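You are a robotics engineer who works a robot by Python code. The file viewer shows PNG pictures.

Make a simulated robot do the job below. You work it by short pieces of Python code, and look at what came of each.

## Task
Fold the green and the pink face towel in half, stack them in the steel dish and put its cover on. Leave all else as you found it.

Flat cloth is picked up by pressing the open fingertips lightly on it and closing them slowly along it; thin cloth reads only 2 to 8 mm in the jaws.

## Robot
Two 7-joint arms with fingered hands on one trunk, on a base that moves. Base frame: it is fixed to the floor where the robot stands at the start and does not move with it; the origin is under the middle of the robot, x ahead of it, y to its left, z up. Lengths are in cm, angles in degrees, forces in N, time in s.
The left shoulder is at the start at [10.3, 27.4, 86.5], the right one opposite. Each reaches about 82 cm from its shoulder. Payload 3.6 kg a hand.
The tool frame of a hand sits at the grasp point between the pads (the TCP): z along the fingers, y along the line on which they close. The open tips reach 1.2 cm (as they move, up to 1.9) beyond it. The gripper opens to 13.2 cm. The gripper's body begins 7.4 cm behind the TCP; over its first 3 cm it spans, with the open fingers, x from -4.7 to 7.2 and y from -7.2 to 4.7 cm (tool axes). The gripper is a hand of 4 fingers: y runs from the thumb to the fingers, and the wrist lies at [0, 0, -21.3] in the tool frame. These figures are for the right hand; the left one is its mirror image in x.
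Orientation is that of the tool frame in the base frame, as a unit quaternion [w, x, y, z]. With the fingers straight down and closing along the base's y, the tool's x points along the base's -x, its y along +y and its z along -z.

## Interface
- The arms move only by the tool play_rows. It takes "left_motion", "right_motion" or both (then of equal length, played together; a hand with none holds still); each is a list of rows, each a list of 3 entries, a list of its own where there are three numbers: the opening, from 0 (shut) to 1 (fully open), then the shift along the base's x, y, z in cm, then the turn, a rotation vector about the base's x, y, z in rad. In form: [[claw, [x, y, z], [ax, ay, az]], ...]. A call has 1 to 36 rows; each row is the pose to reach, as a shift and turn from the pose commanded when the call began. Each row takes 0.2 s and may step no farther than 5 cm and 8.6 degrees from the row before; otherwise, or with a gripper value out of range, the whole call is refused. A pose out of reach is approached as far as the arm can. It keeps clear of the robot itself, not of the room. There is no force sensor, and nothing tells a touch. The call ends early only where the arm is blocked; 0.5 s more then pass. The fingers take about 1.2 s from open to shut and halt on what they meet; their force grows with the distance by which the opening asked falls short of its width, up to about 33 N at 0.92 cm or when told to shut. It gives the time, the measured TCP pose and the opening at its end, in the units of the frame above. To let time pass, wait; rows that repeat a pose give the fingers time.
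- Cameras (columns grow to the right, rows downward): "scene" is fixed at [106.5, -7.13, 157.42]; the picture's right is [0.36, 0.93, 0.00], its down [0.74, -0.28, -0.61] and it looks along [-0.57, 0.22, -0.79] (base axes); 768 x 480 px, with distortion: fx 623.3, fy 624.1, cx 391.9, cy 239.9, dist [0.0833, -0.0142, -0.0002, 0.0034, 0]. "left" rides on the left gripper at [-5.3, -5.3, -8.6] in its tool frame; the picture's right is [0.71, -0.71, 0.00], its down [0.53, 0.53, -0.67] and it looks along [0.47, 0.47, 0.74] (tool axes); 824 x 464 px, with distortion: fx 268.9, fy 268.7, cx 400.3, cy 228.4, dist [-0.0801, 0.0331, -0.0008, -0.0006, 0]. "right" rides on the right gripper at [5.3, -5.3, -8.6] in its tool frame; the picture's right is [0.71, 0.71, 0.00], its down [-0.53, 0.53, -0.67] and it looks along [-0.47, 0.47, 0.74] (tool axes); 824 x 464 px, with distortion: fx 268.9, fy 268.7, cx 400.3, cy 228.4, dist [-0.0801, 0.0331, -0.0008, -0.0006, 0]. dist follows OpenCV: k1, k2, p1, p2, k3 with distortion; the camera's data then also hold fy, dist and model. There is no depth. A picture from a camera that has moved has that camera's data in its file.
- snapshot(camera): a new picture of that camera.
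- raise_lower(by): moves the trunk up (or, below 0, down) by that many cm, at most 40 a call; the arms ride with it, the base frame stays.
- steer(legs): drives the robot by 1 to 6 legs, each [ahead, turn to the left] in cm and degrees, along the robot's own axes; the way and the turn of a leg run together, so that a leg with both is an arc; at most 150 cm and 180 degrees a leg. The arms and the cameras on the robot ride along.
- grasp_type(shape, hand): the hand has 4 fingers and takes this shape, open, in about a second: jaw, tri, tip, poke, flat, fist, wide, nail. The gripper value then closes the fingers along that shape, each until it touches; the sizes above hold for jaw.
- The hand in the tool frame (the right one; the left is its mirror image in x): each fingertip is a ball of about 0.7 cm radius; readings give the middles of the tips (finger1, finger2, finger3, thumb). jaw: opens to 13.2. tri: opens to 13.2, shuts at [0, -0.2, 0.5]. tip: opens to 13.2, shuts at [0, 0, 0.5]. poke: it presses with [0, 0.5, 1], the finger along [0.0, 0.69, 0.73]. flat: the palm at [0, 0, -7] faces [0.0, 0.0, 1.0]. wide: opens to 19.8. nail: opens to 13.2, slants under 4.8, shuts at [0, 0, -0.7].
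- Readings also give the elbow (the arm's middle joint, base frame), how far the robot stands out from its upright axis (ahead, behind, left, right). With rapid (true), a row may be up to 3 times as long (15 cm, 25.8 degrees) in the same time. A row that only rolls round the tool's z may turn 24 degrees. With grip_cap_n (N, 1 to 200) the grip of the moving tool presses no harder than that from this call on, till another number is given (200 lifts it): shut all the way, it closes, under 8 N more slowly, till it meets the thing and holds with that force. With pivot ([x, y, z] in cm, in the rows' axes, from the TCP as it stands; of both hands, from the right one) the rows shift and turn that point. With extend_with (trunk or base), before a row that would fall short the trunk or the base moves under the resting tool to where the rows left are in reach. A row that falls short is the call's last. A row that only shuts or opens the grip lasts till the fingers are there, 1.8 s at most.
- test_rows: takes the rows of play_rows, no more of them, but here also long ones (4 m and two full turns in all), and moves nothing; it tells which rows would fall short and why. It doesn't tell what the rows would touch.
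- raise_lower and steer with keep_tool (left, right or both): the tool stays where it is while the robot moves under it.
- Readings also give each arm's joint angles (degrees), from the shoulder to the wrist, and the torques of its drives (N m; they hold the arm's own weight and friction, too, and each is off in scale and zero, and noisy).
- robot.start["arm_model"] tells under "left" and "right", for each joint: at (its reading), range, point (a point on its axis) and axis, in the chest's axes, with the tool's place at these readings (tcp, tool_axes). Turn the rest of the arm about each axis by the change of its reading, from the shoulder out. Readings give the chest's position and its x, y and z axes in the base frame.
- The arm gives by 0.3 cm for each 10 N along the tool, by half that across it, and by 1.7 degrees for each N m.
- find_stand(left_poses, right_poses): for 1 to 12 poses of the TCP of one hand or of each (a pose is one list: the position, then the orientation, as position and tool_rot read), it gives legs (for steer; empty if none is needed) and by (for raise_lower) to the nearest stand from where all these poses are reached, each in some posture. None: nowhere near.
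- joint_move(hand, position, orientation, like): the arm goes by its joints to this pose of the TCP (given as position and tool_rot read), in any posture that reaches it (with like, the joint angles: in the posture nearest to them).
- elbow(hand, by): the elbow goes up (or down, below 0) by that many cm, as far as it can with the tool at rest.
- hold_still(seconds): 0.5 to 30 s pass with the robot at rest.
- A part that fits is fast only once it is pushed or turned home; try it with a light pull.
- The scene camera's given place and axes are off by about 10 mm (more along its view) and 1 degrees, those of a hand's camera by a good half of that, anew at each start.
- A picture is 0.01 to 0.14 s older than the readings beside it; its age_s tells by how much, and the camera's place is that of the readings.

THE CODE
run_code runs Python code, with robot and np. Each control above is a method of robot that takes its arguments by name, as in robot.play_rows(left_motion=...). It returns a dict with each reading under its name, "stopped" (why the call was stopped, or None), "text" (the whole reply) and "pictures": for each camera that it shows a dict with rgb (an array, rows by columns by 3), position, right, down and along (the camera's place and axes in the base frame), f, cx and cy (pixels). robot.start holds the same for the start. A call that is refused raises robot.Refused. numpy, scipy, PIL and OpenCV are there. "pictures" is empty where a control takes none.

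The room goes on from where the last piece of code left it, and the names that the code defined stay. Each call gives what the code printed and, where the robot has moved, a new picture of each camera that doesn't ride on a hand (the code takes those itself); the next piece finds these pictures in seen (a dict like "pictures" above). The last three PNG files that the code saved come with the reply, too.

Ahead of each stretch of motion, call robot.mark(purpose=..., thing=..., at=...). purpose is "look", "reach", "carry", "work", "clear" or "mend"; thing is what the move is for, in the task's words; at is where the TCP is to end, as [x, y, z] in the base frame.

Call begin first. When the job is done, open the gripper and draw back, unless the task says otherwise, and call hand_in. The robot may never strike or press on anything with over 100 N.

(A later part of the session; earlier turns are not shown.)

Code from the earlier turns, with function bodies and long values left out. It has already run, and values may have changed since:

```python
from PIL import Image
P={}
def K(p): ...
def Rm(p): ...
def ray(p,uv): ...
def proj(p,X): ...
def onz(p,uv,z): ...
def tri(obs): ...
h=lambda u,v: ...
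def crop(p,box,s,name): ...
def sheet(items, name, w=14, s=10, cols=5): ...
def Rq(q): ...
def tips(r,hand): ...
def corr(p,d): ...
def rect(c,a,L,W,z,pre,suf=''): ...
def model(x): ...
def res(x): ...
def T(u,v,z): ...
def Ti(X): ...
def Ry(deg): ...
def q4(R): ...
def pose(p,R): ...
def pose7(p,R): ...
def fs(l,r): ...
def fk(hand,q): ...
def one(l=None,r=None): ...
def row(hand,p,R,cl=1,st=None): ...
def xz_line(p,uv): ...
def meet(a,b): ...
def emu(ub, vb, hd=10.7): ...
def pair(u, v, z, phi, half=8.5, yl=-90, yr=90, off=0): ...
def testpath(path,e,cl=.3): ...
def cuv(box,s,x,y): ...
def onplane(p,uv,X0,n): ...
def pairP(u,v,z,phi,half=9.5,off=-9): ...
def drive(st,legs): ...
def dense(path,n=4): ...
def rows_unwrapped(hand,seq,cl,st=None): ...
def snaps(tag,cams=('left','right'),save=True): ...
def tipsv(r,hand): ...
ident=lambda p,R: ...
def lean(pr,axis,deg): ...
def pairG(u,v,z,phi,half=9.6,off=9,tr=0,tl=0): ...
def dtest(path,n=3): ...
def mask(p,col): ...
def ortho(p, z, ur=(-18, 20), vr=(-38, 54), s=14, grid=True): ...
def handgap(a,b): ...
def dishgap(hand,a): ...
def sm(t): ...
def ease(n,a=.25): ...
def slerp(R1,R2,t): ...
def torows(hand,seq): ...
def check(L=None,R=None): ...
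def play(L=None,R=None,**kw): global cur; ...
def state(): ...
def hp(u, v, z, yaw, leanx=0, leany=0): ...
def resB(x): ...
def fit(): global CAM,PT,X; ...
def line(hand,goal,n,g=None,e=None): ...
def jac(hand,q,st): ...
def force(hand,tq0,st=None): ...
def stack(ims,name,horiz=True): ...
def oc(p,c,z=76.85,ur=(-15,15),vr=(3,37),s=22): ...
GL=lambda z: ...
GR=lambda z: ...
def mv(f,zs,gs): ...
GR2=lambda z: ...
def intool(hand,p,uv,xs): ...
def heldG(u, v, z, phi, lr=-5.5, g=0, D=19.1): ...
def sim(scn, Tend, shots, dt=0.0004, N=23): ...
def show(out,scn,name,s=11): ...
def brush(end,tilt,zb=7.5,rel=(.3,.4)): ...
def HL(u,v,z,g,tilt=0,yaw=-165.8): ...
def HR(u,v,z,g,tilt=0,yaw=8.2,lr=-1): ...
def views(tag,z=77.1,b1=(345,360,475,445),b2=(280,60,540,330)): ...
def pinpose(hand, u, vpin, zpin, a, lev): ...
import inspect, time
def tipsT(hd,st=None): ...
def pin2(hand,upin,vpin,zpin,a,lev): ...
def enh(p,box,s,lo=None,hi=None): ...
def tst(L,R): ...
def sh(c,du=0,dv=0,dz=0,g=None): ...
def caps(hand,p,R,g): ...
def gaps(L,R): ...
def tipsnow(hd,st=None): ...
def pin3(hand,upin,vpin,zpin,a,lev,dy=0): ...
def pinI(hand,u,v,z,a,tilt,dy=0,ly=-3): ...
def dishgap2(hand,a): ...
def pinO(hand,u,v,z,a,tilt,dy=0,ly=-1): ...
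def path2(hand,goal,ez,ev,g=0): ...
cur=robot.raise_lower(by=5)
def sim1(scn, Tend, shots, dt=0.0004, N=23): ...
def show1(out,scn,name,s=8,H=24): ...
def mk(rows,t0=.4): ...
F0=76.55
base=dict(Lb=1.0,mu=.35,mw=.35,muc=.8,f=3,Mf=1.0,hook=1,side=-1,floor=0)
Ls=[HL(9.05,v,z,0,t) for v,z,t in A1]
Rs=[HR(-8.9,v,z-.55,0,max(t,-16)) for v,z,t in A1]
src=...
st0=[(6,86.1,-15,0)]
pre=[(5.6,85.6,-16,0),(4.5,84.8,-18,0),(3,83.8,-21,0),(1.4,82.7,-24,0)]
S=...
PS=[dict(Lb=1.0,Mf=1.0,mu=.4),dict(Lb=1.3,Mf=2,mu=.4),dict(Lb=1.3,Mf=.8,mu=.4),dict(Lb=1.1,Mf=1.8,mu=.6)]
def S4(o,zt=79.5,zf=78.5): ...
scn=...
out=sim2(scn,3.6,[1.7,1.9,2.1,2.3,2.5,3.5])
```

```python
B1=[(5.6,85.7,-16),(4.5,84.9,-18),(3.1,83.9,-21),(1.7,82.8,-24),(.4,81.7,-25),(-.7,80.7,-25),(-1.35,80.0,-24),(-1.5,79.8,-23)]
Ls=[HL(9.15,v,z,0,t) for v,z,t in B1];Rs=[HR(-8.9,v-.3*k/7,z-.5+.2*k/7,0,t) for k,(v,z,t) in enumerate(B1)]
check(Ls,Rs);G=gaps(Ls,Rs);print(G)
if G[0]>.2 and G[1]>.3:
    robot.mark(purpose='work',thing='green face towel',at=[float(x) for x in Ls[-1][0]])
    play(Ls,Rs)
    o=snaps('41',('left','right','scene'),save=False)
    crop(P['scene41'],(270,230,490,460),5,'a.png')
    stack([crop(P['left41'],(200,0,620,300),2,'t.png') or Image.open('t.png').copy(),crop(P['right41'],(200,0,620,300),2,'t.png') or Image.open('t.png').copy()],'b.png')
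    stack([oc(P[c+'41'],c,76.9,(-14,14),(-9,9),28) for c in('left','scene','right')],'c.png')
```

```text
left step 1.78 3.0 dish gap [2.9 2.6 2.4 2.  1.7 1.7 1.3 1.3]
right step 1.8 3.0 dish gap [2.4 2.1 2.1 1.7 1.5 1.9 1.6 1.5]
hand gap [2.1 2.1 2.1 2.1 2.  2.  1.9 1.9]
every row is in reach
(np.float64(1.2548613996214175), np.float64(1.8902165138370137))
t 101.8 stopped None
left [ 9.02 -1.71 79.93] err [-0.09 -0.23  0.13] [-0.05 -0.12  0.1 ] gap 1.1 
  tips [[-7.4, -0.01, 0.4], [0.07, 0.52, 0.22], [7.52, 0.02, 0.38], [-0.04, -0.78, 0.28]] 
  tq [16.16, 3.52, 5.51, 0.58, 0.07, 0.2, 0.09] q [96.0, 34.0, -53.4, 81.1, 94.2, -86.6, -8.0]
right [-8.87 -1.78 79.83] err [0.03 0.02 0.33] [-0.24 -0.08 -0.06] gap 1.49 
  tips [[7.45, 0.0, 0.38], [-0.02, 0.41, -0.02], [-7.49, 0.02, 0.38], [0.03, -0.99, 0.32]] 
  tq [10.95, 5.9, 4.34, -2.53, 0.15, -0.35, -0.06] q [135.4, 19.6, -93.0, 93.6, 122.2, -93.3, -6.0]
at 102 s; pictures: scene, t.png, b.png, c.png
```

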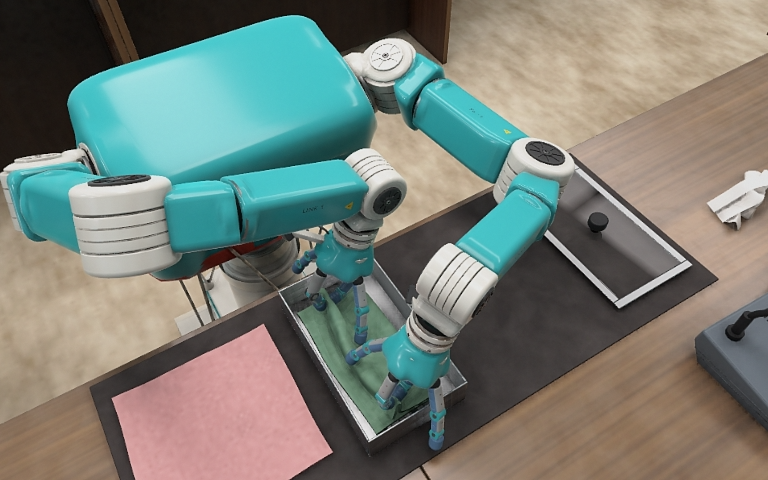

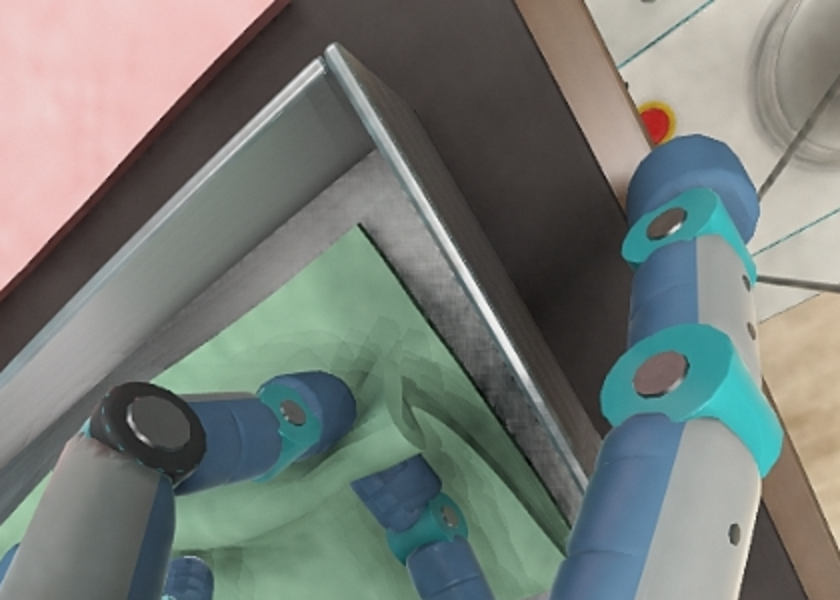

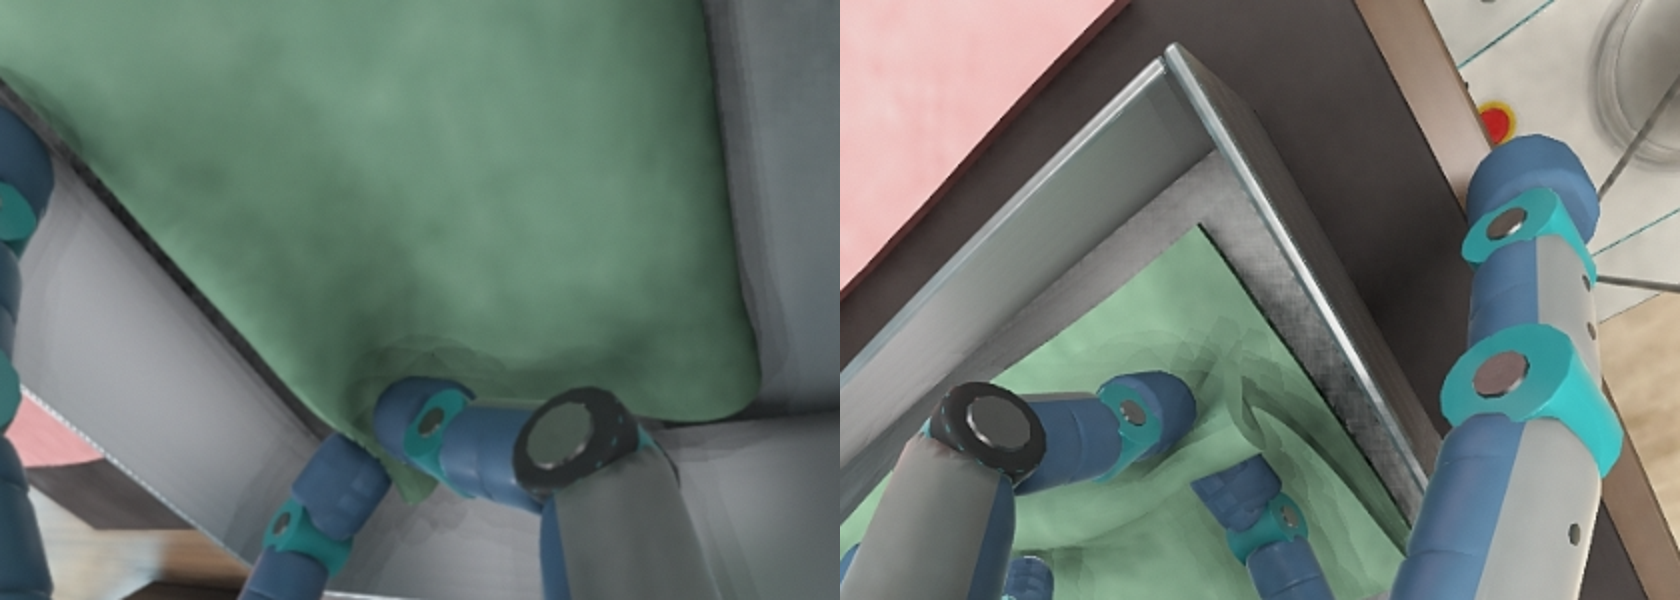

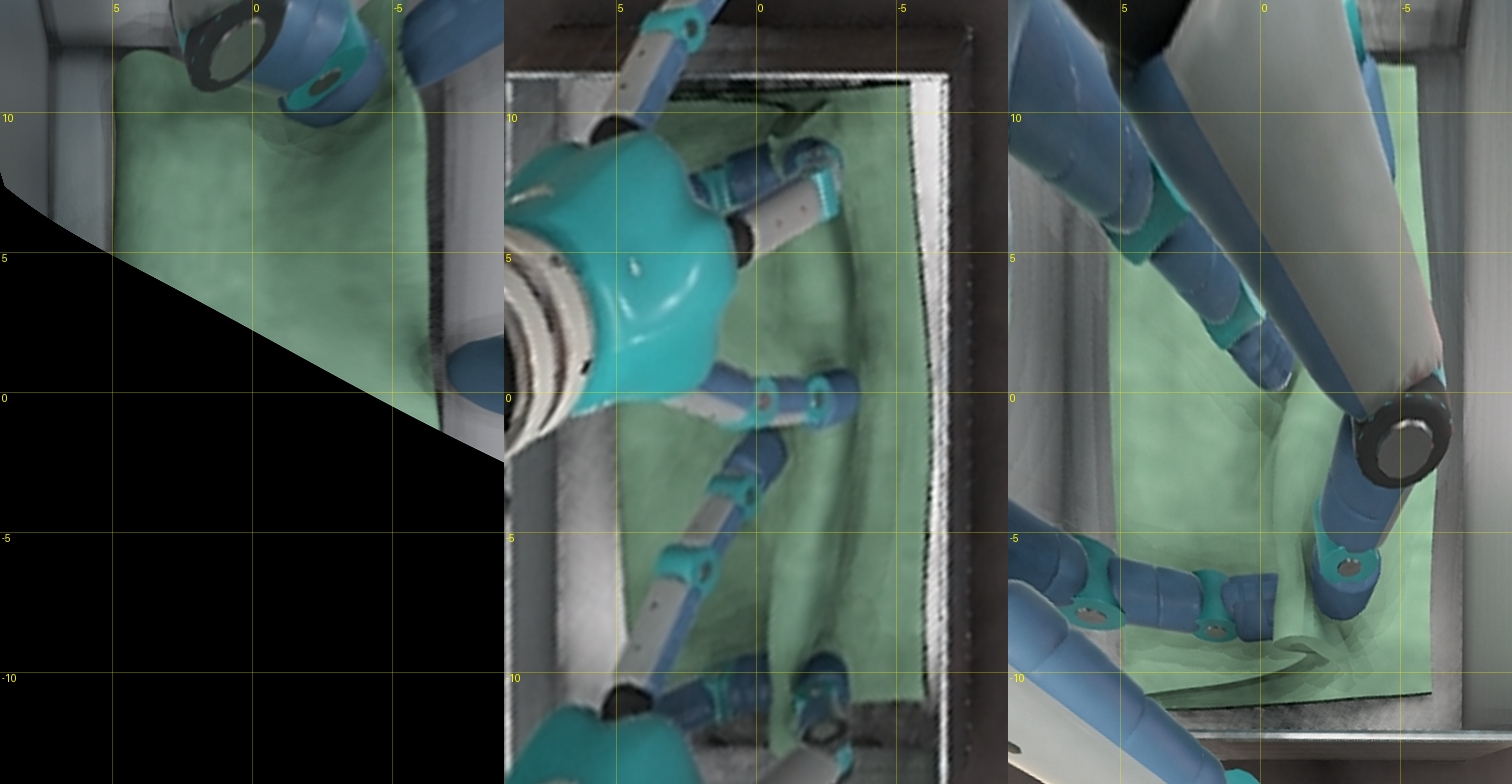

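```python
enh(P['scene41'],(355,375,425,445),16,20,170).save('a.png')
enh(P['right41'],(320,100,500,290),6,40,220).save('b.png')
enh(P['scene41'],(290,285,400,420),9,30,170).save('c.png')
```

```text
at 102 s; pictures: a.png, b.png, c.png
```

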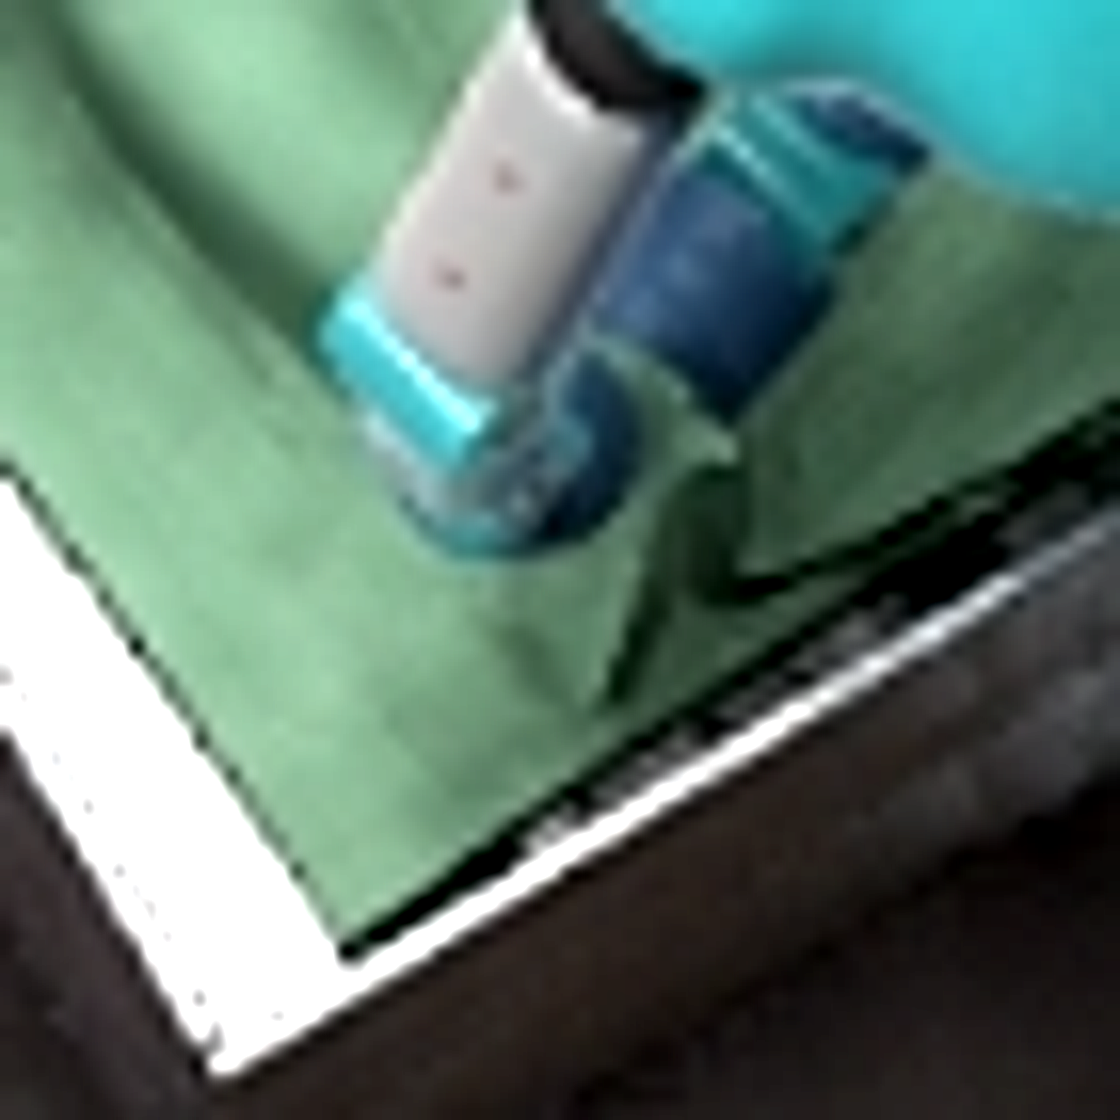

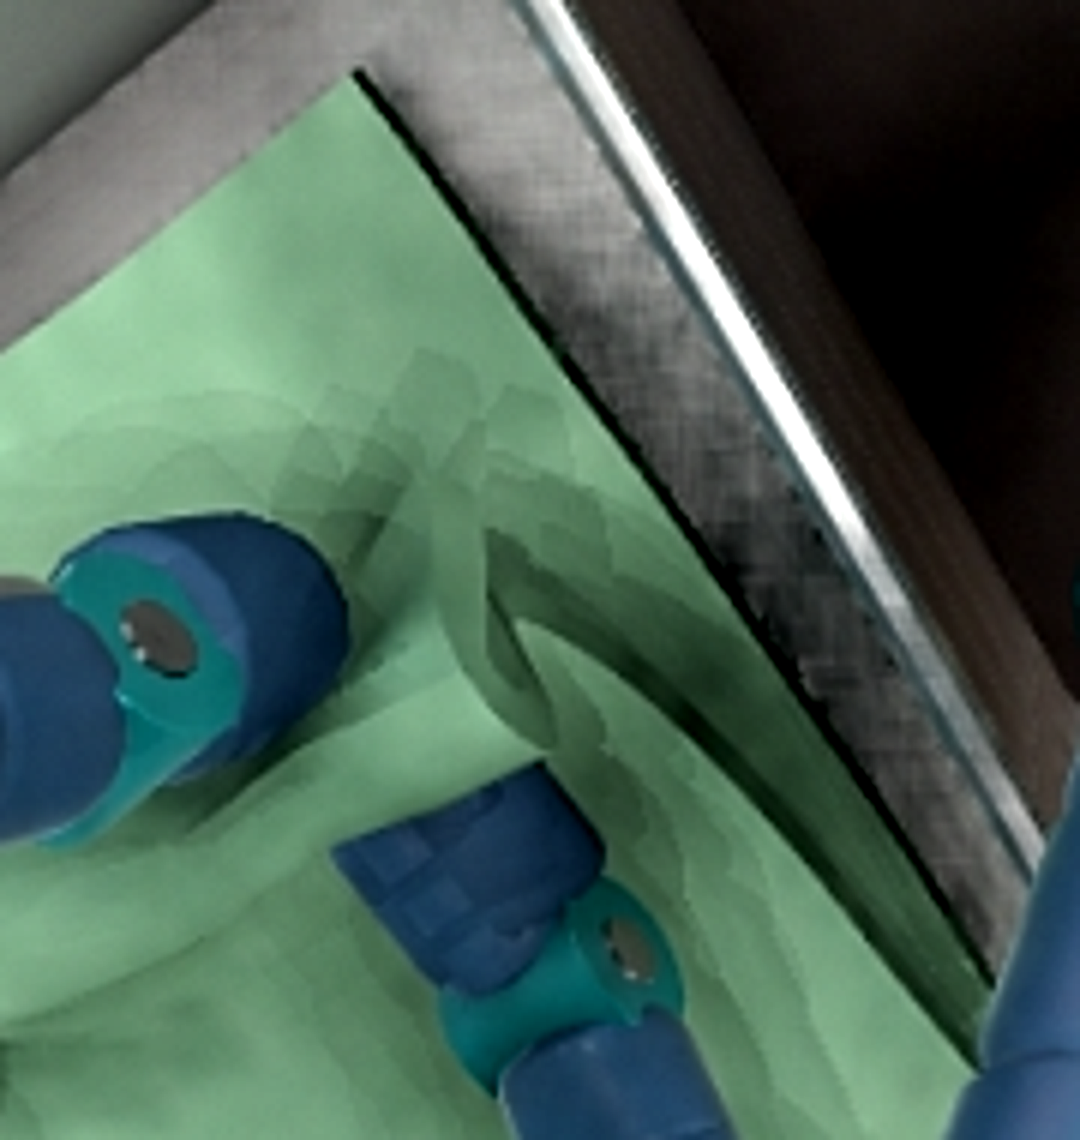

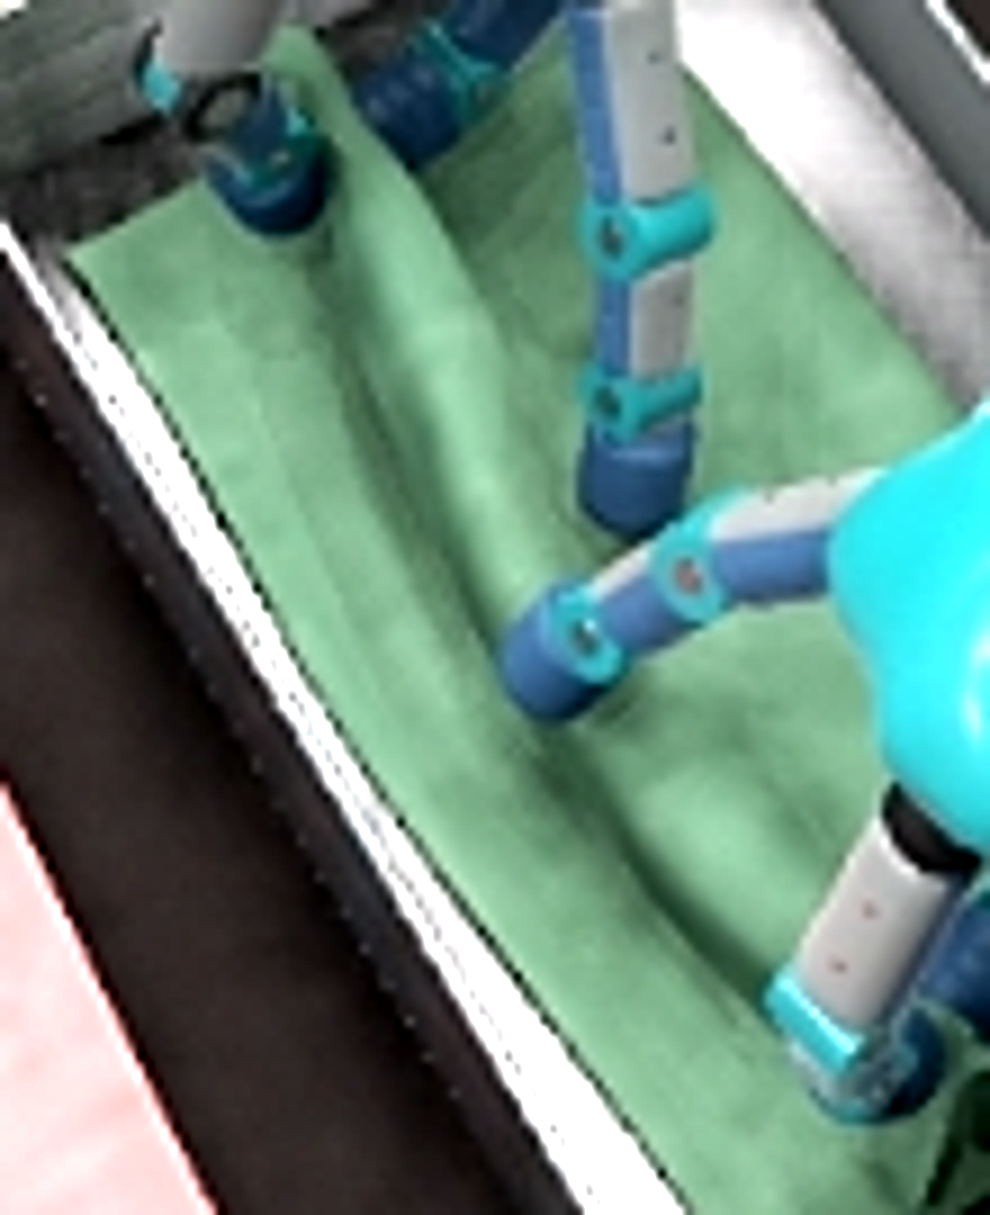

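```python
B1m=[(v-.25,z,t,0) for v,z,t in B1]
def C(o,back,zf): return [(o+.4,80.5,-27,0),(o,80.1,-28,0),(o,79.4,-27,0),(o+.3*back,78.95,-25,0),(o+.7*back,78.65,-22,0),(o+back,zf,-19,0),(o+back,zf,-19,0),(o+back,zf+.1,-16,2),(o+back,zf+.6,-12,3.8),(o+back,81,-10,3.8),(o+back,84,-8,3.8)]
scn=[dict(base,**dict(q,f=3),edge=-6.4,path=mk([(v,z-F0,t,g) for v,z,t,g in st0+B1m+C(o,b,zf)]),nm=f'o{o} b{b}') for o,b,zf in [(-2.4,1.9,78.45),(-2.4,1.4,78.45),(-2.0,1.9,78.45)] for q in PS]
out=sim2(scn,4.9,[2.2,2.8,3.2,3.5,3.8,4.8]);show1(out,scn,'a.png',10,10)
C1=C(-2.2,1.8,78.35)[:6]
Ls=[HL(9.15,v+.1,z,0,t) for v,z,t,g in C1];Rs=[HR(-8.95,v-.2,z-.2,0,t,lr=-1-4*min(1,(k+1)/3)) for k,(v,z,t,g) in enumerate(C1)]
check(Ls,Rs);print(gaps(Ls,Rs))
for hd,s in(('left',Ls),('right',Rs)):
    p,R_,g=s[-1];print(hd,[Ti(p+R_.apply(t)).round(2) for t in cur[hd+'_fingertips']])
```

```text
left step 0.78 4.0 dish gap [1.5 1.3 1.  0.8 0.7 0.6]
right step 0.83 4.0 dish gap [1.9 1.7 1.4 1.1 1.  0.9]
hand gap [1.9 1.9 1.9 1.9 1.9 1.9]
every row is in reach
(np.float64(0.644617257705343), np.float64(1.8942124460268277))
left [array([ 1.97, -2.14, 78.56]), array([ 9.35, -0.83, 78.3 ]), array([16.45,  1.3 , 77.4 ]), array([ 8.92,  0.31, 77.84])]
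right [array([-16.26,  -1.93,  77.52]), array([-8.99, -0.21, 78.04]), array([-1.53,  0.52, 78.05]), array([-8.81, -1.63, 78.17])]
at 102 s; pictures: scene, a.png
```

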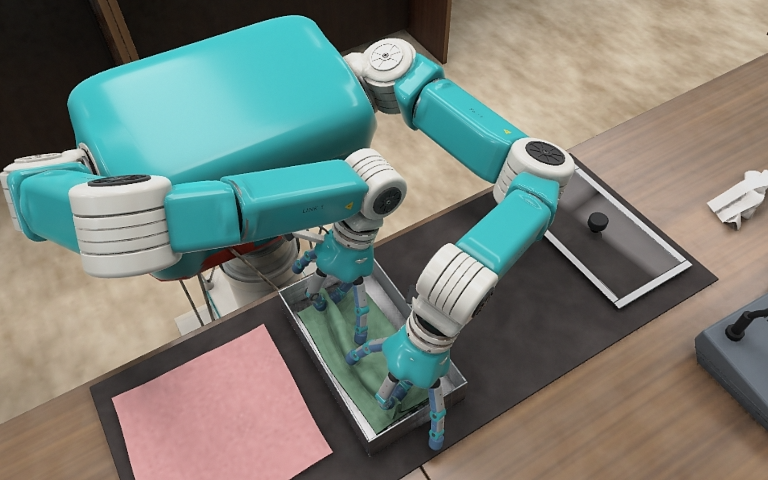

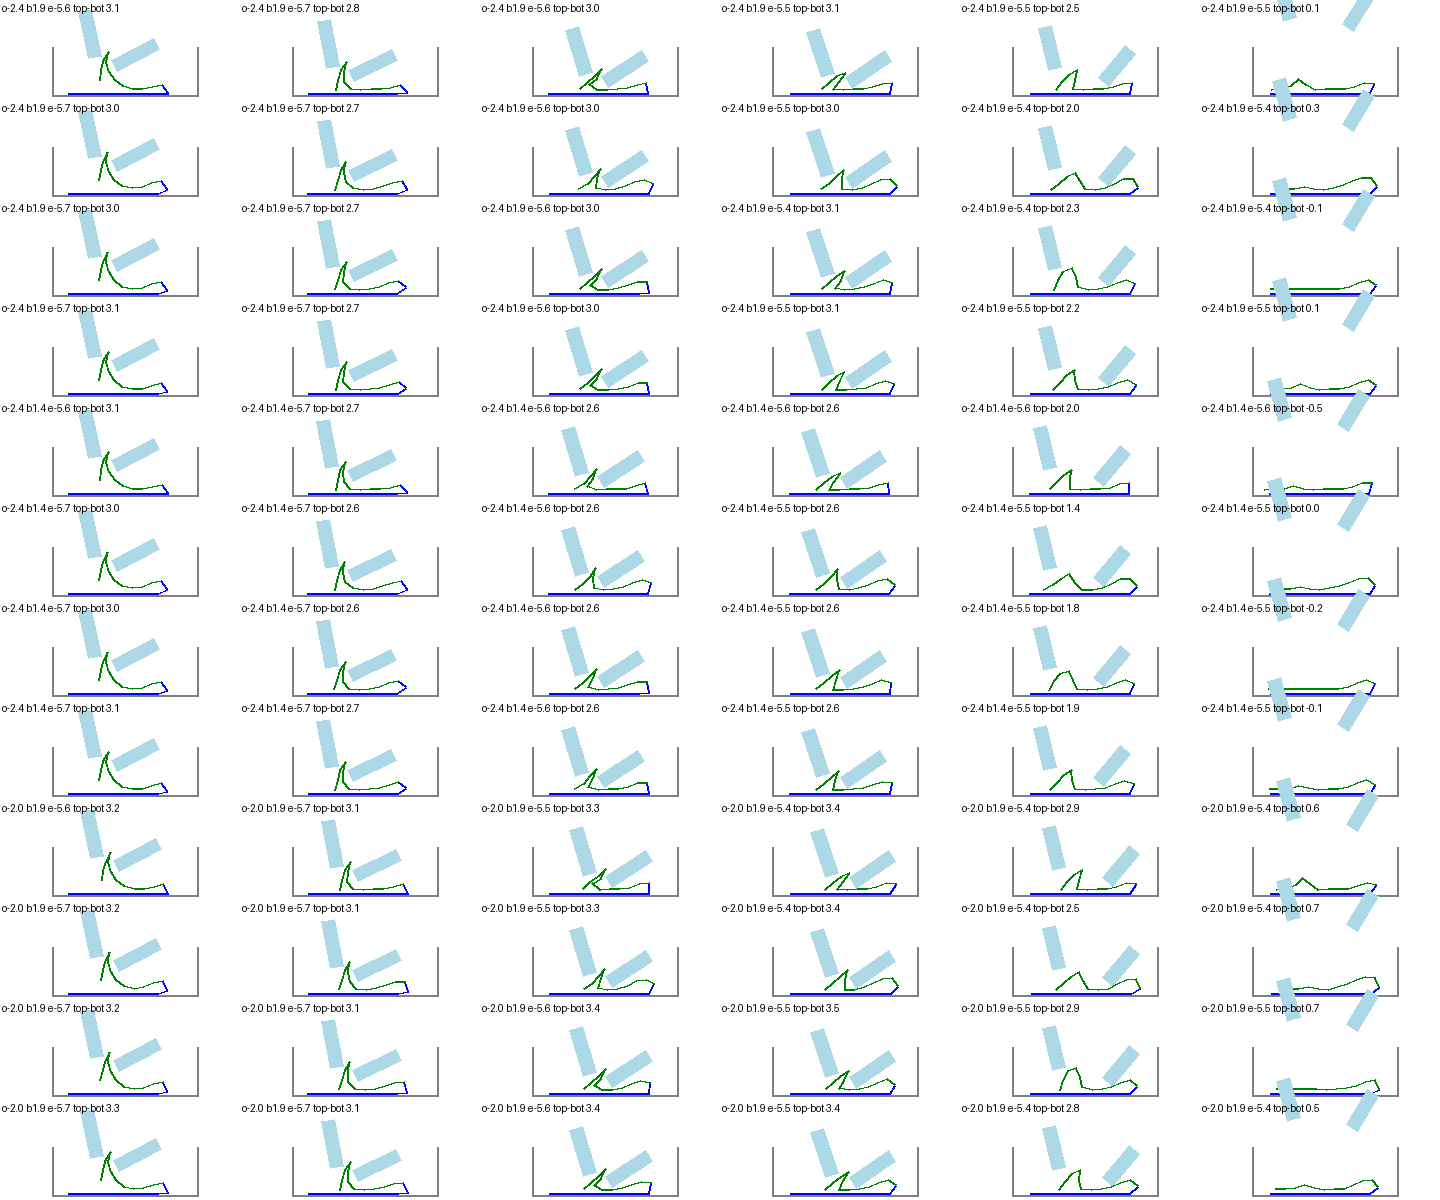

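```python
C1=C(-2.2,1.7,78.45)[:6]
Ls=[HL(9.15,v+.05,z,0,t) for v,z,t,g in C1];Rs=[HR(-8.95,v-.35,z-.2,0,t,lr=-1-3*min(1,(k+1)/3)) for k,(v,z,t,g) in enumerate(C1)]
G=gaps(Ls,Rs);print(G)
if G[0]>.2 and G[1]>.3:
    play(Ls,Rs)
    o=snaps('42',('left','right','scene'),save=False)
    enh(P['scene42'],(280,270,430,445),7,20,190).save('a.png')
    enh(P['right42'],(250,60,560,300),4,40,220).save('b.png')
    stack([oc(P[c+'42'],c,77.1,(-14,14),(-9,9),28) for c in('left','scene','right')],'c.png')
```

```text
(np.float64(0.6860147247773495), np.float64(1.8046545211212568))
t 103.9 stopped None
left [ 9.06 -0.5  78.66] err [-0.07 -0.07  0.21] [-0.25  0.08  0.14] gap 1.09 
  tips [[-7.62, 0.05, 0.36], [0.07, 0.52, 0.22], [7.52, 0.02, 0.38], [-0.04, -0.78, 0.28]] 
  tq [15.37, 3.43, 5.6, 0.44, 0.07, 0.08, 0.09] q [95.7, 34.1, -55.0, 81.2, 93.0, -88.6, -8.1]
right [-8.93 -0.84 78.58] err [0.02 0.02 0.33] [ 0.04 -0.06 -0.05] gap 1.48 
  tips [[7.45, 0.0, 0.38], [-0.02, 0.56, -0.02], [-7.49, 0.02, 0.38], [0.03, -0.99, 0.32]] 
  tq [10.19, 6.12, 4.75, -2.27, 0.22, -0.13, -0.08] q [135.1, 20.8, -92.9, 97.8, 118.7, -87.2, -3.0]
at 104 s; pictures: scene, a.png, b.png, c.png
```

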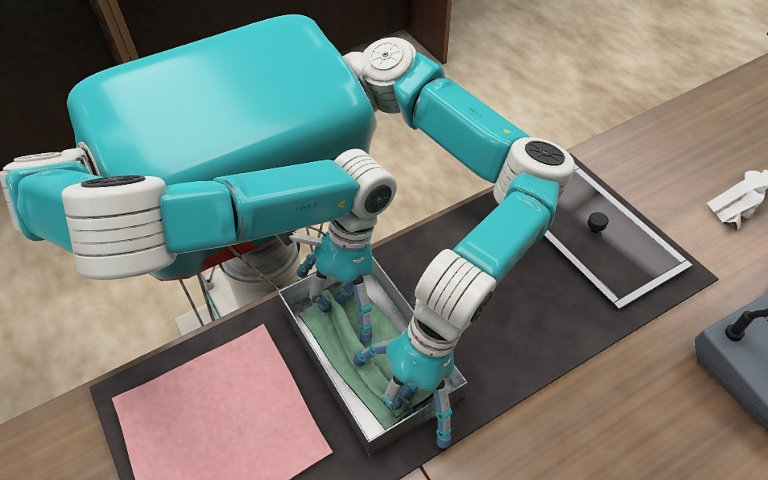

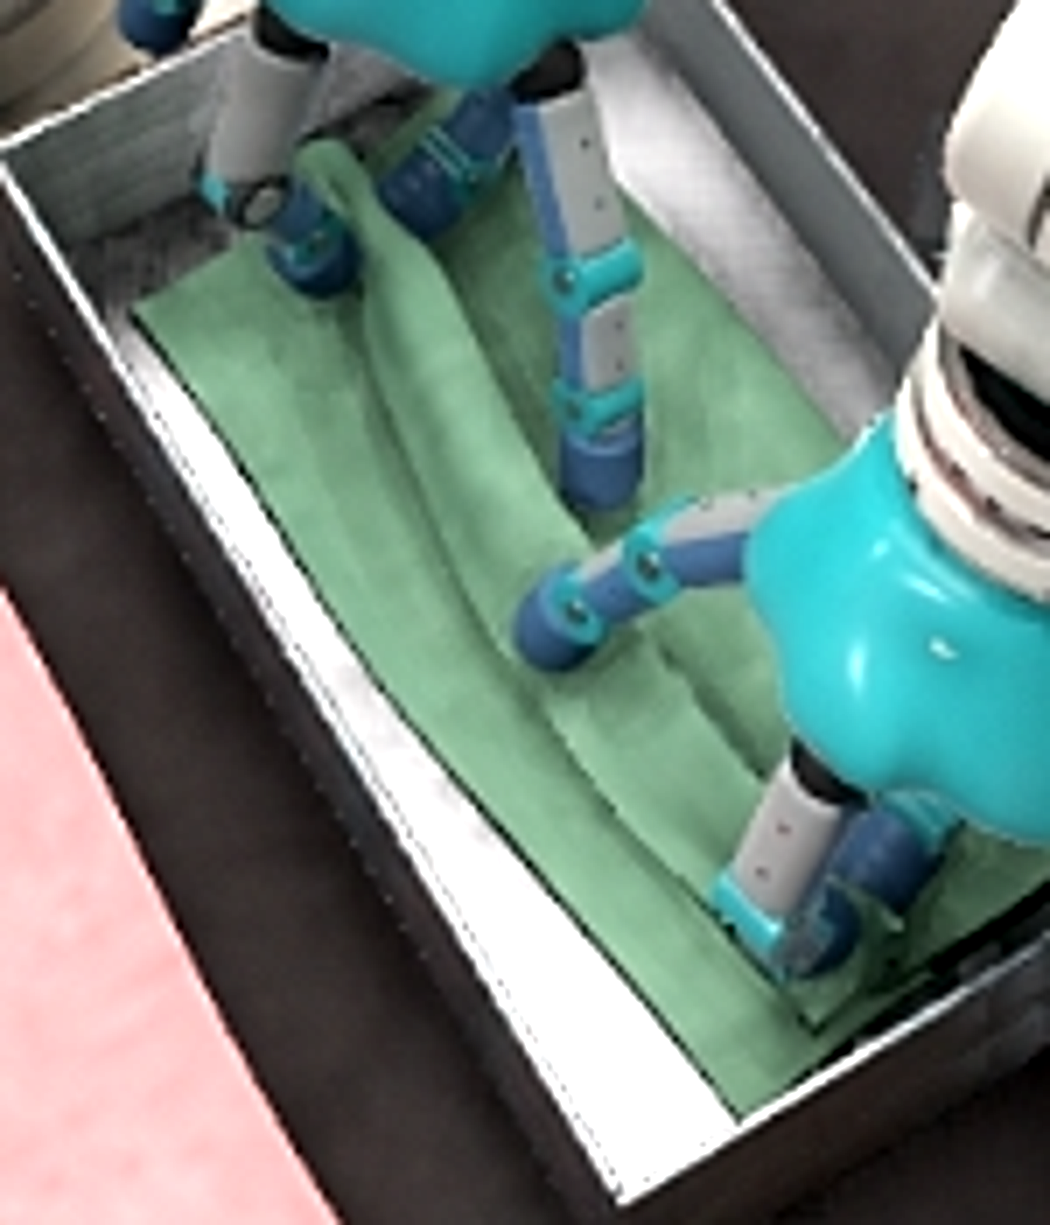

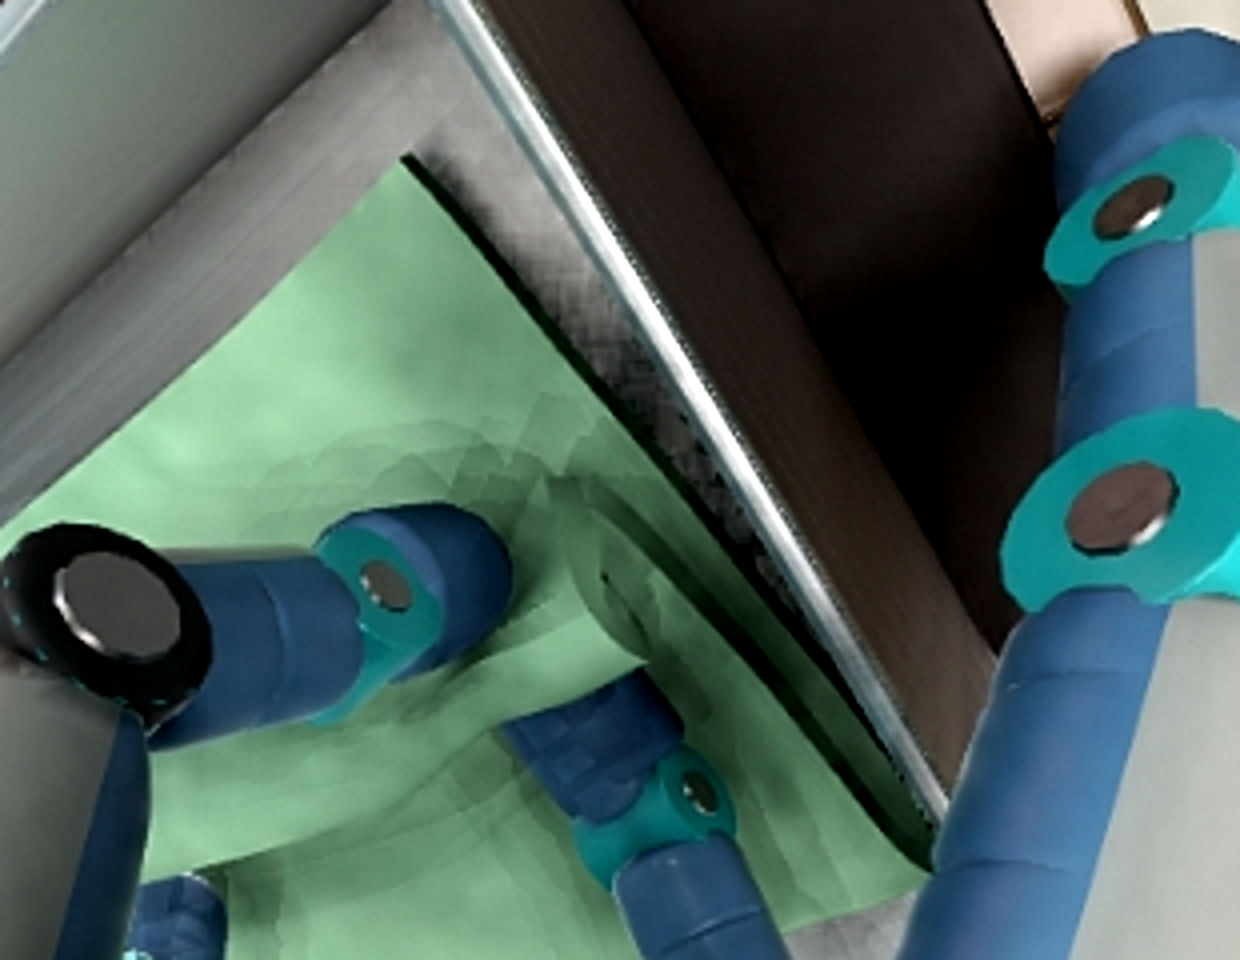

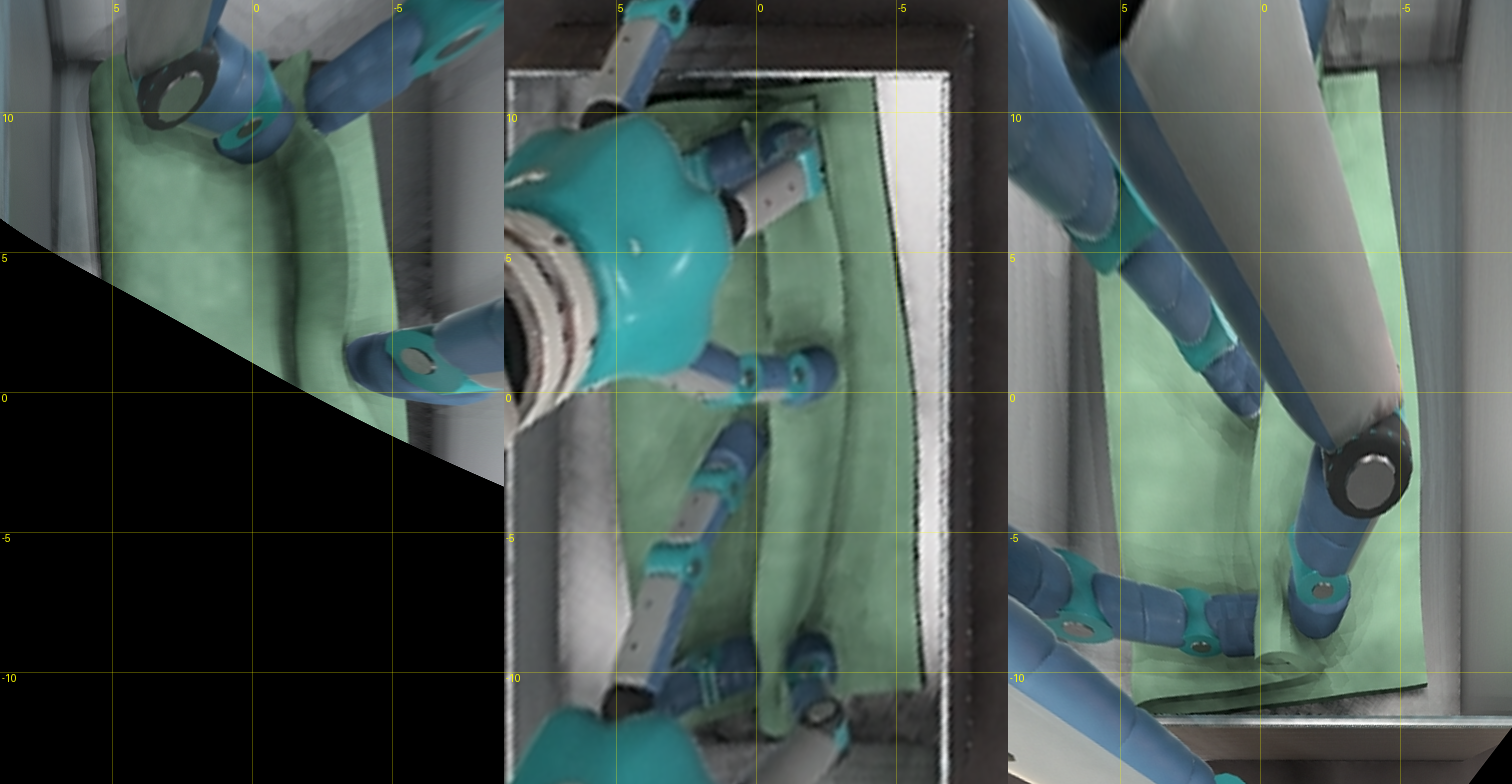

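```python
Ls=[HL(9.1,-.45,78.45,0,-18),HL(9.1,-.5,78.8,.15,-12),HL(9.1,-.6,79.4,.29,-8),HL(9.1,-.6,80.8,.3,-5),HL(9.1,-.6,82.8,.3,-3),HL(9.1,-.6,84.8,.3,0),HL(9.1,-.6,86,.3,0)]
Rs=[HR(-8.95,v,z,g,t,lr=l) for v,z,g,t,l in[(-.45,77.9,0,-17,-4),(-.4,78.3,.15,-12,-4),(-.5,79.0,.29,-8,-3),(-.5,80.6,.3,-5,-2),(-.5,82.6,.3,-3,-1),(-.5,84.7,.3,0,-1),(-.5,86,.3,0,-1)]]
check(Ls,Rs);G=gaps(Ls,Rs);print(G)
if G[0]>.2 and G[1]>.3:
    robot.mark(purpose='clear',thing='green face towel',at=[float(x) for x in Ls[-1][0]])
    play(Ls,Rs)
    o=snaps('43',('left','right','scene'),save=False)
    enh(P['scene43'],(270,250,480,450),6,20,200).save('a.png')
    enh(P['right43'],(150,0,560,330),3,20,230).save('b.png')
    stack([oc(P[c+'43'],c,77.1,(-14,14),(-9,9),28) for c in('left','scene','right')],'c.png')
```

```text
left step 2.0 6.0 dish gap [0.7 1.7 1.7 2.  2.3 3.3 4.3]
right step 2.1 5.0 dish gap [0.8 1.7 1.9 2.2 2.6 3.6 4.5]
hand gap [2.1 1.8 1.8 1.7 1.7 1.7 1.7]
every row is in reach
(np.float64(0.6622651980395239), np.float64(1.7060497192101176))
t 105.7 stopped None
left [ 9.   -0.55 85.98] err [-0.1   0.03 -0.02] [-0.21  0.42  0.17] gap 4.02 
  tips [[-9.6, -0.05, -0.88], [0.01, 2.54, 0.54], [9.63, -0.04, -1.03], [-0.01, -2.7, 0.5]] 
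  tq [15.8, 5.37, 5.35, -0.36, 0.04, -0.11, 0.13] q [115.1, 25.9, -65.3, 62.8, 98.7, -104.7, -10.9]
right [-8.85 -0.46 86.22] err [0.09 0.06 0.22] [-0.08  0.17 -0.14] gap 3.82 
  tips [[9.29, 0.02, -0.68], [0.04, 2.61, 0.6], [-9.48, 0.03, -0.93], [-0.01, -2.57, 0.53]] 
  tq [10.62, 4.2, 4.33, -3.06, 0.13, -0.1, -0.1] q [135.3, 35.3, -83.8, 102.3, 123.4, -81.4, -6.5]
at 106 s; pictures: scene, a.png, b.png, c.png
```

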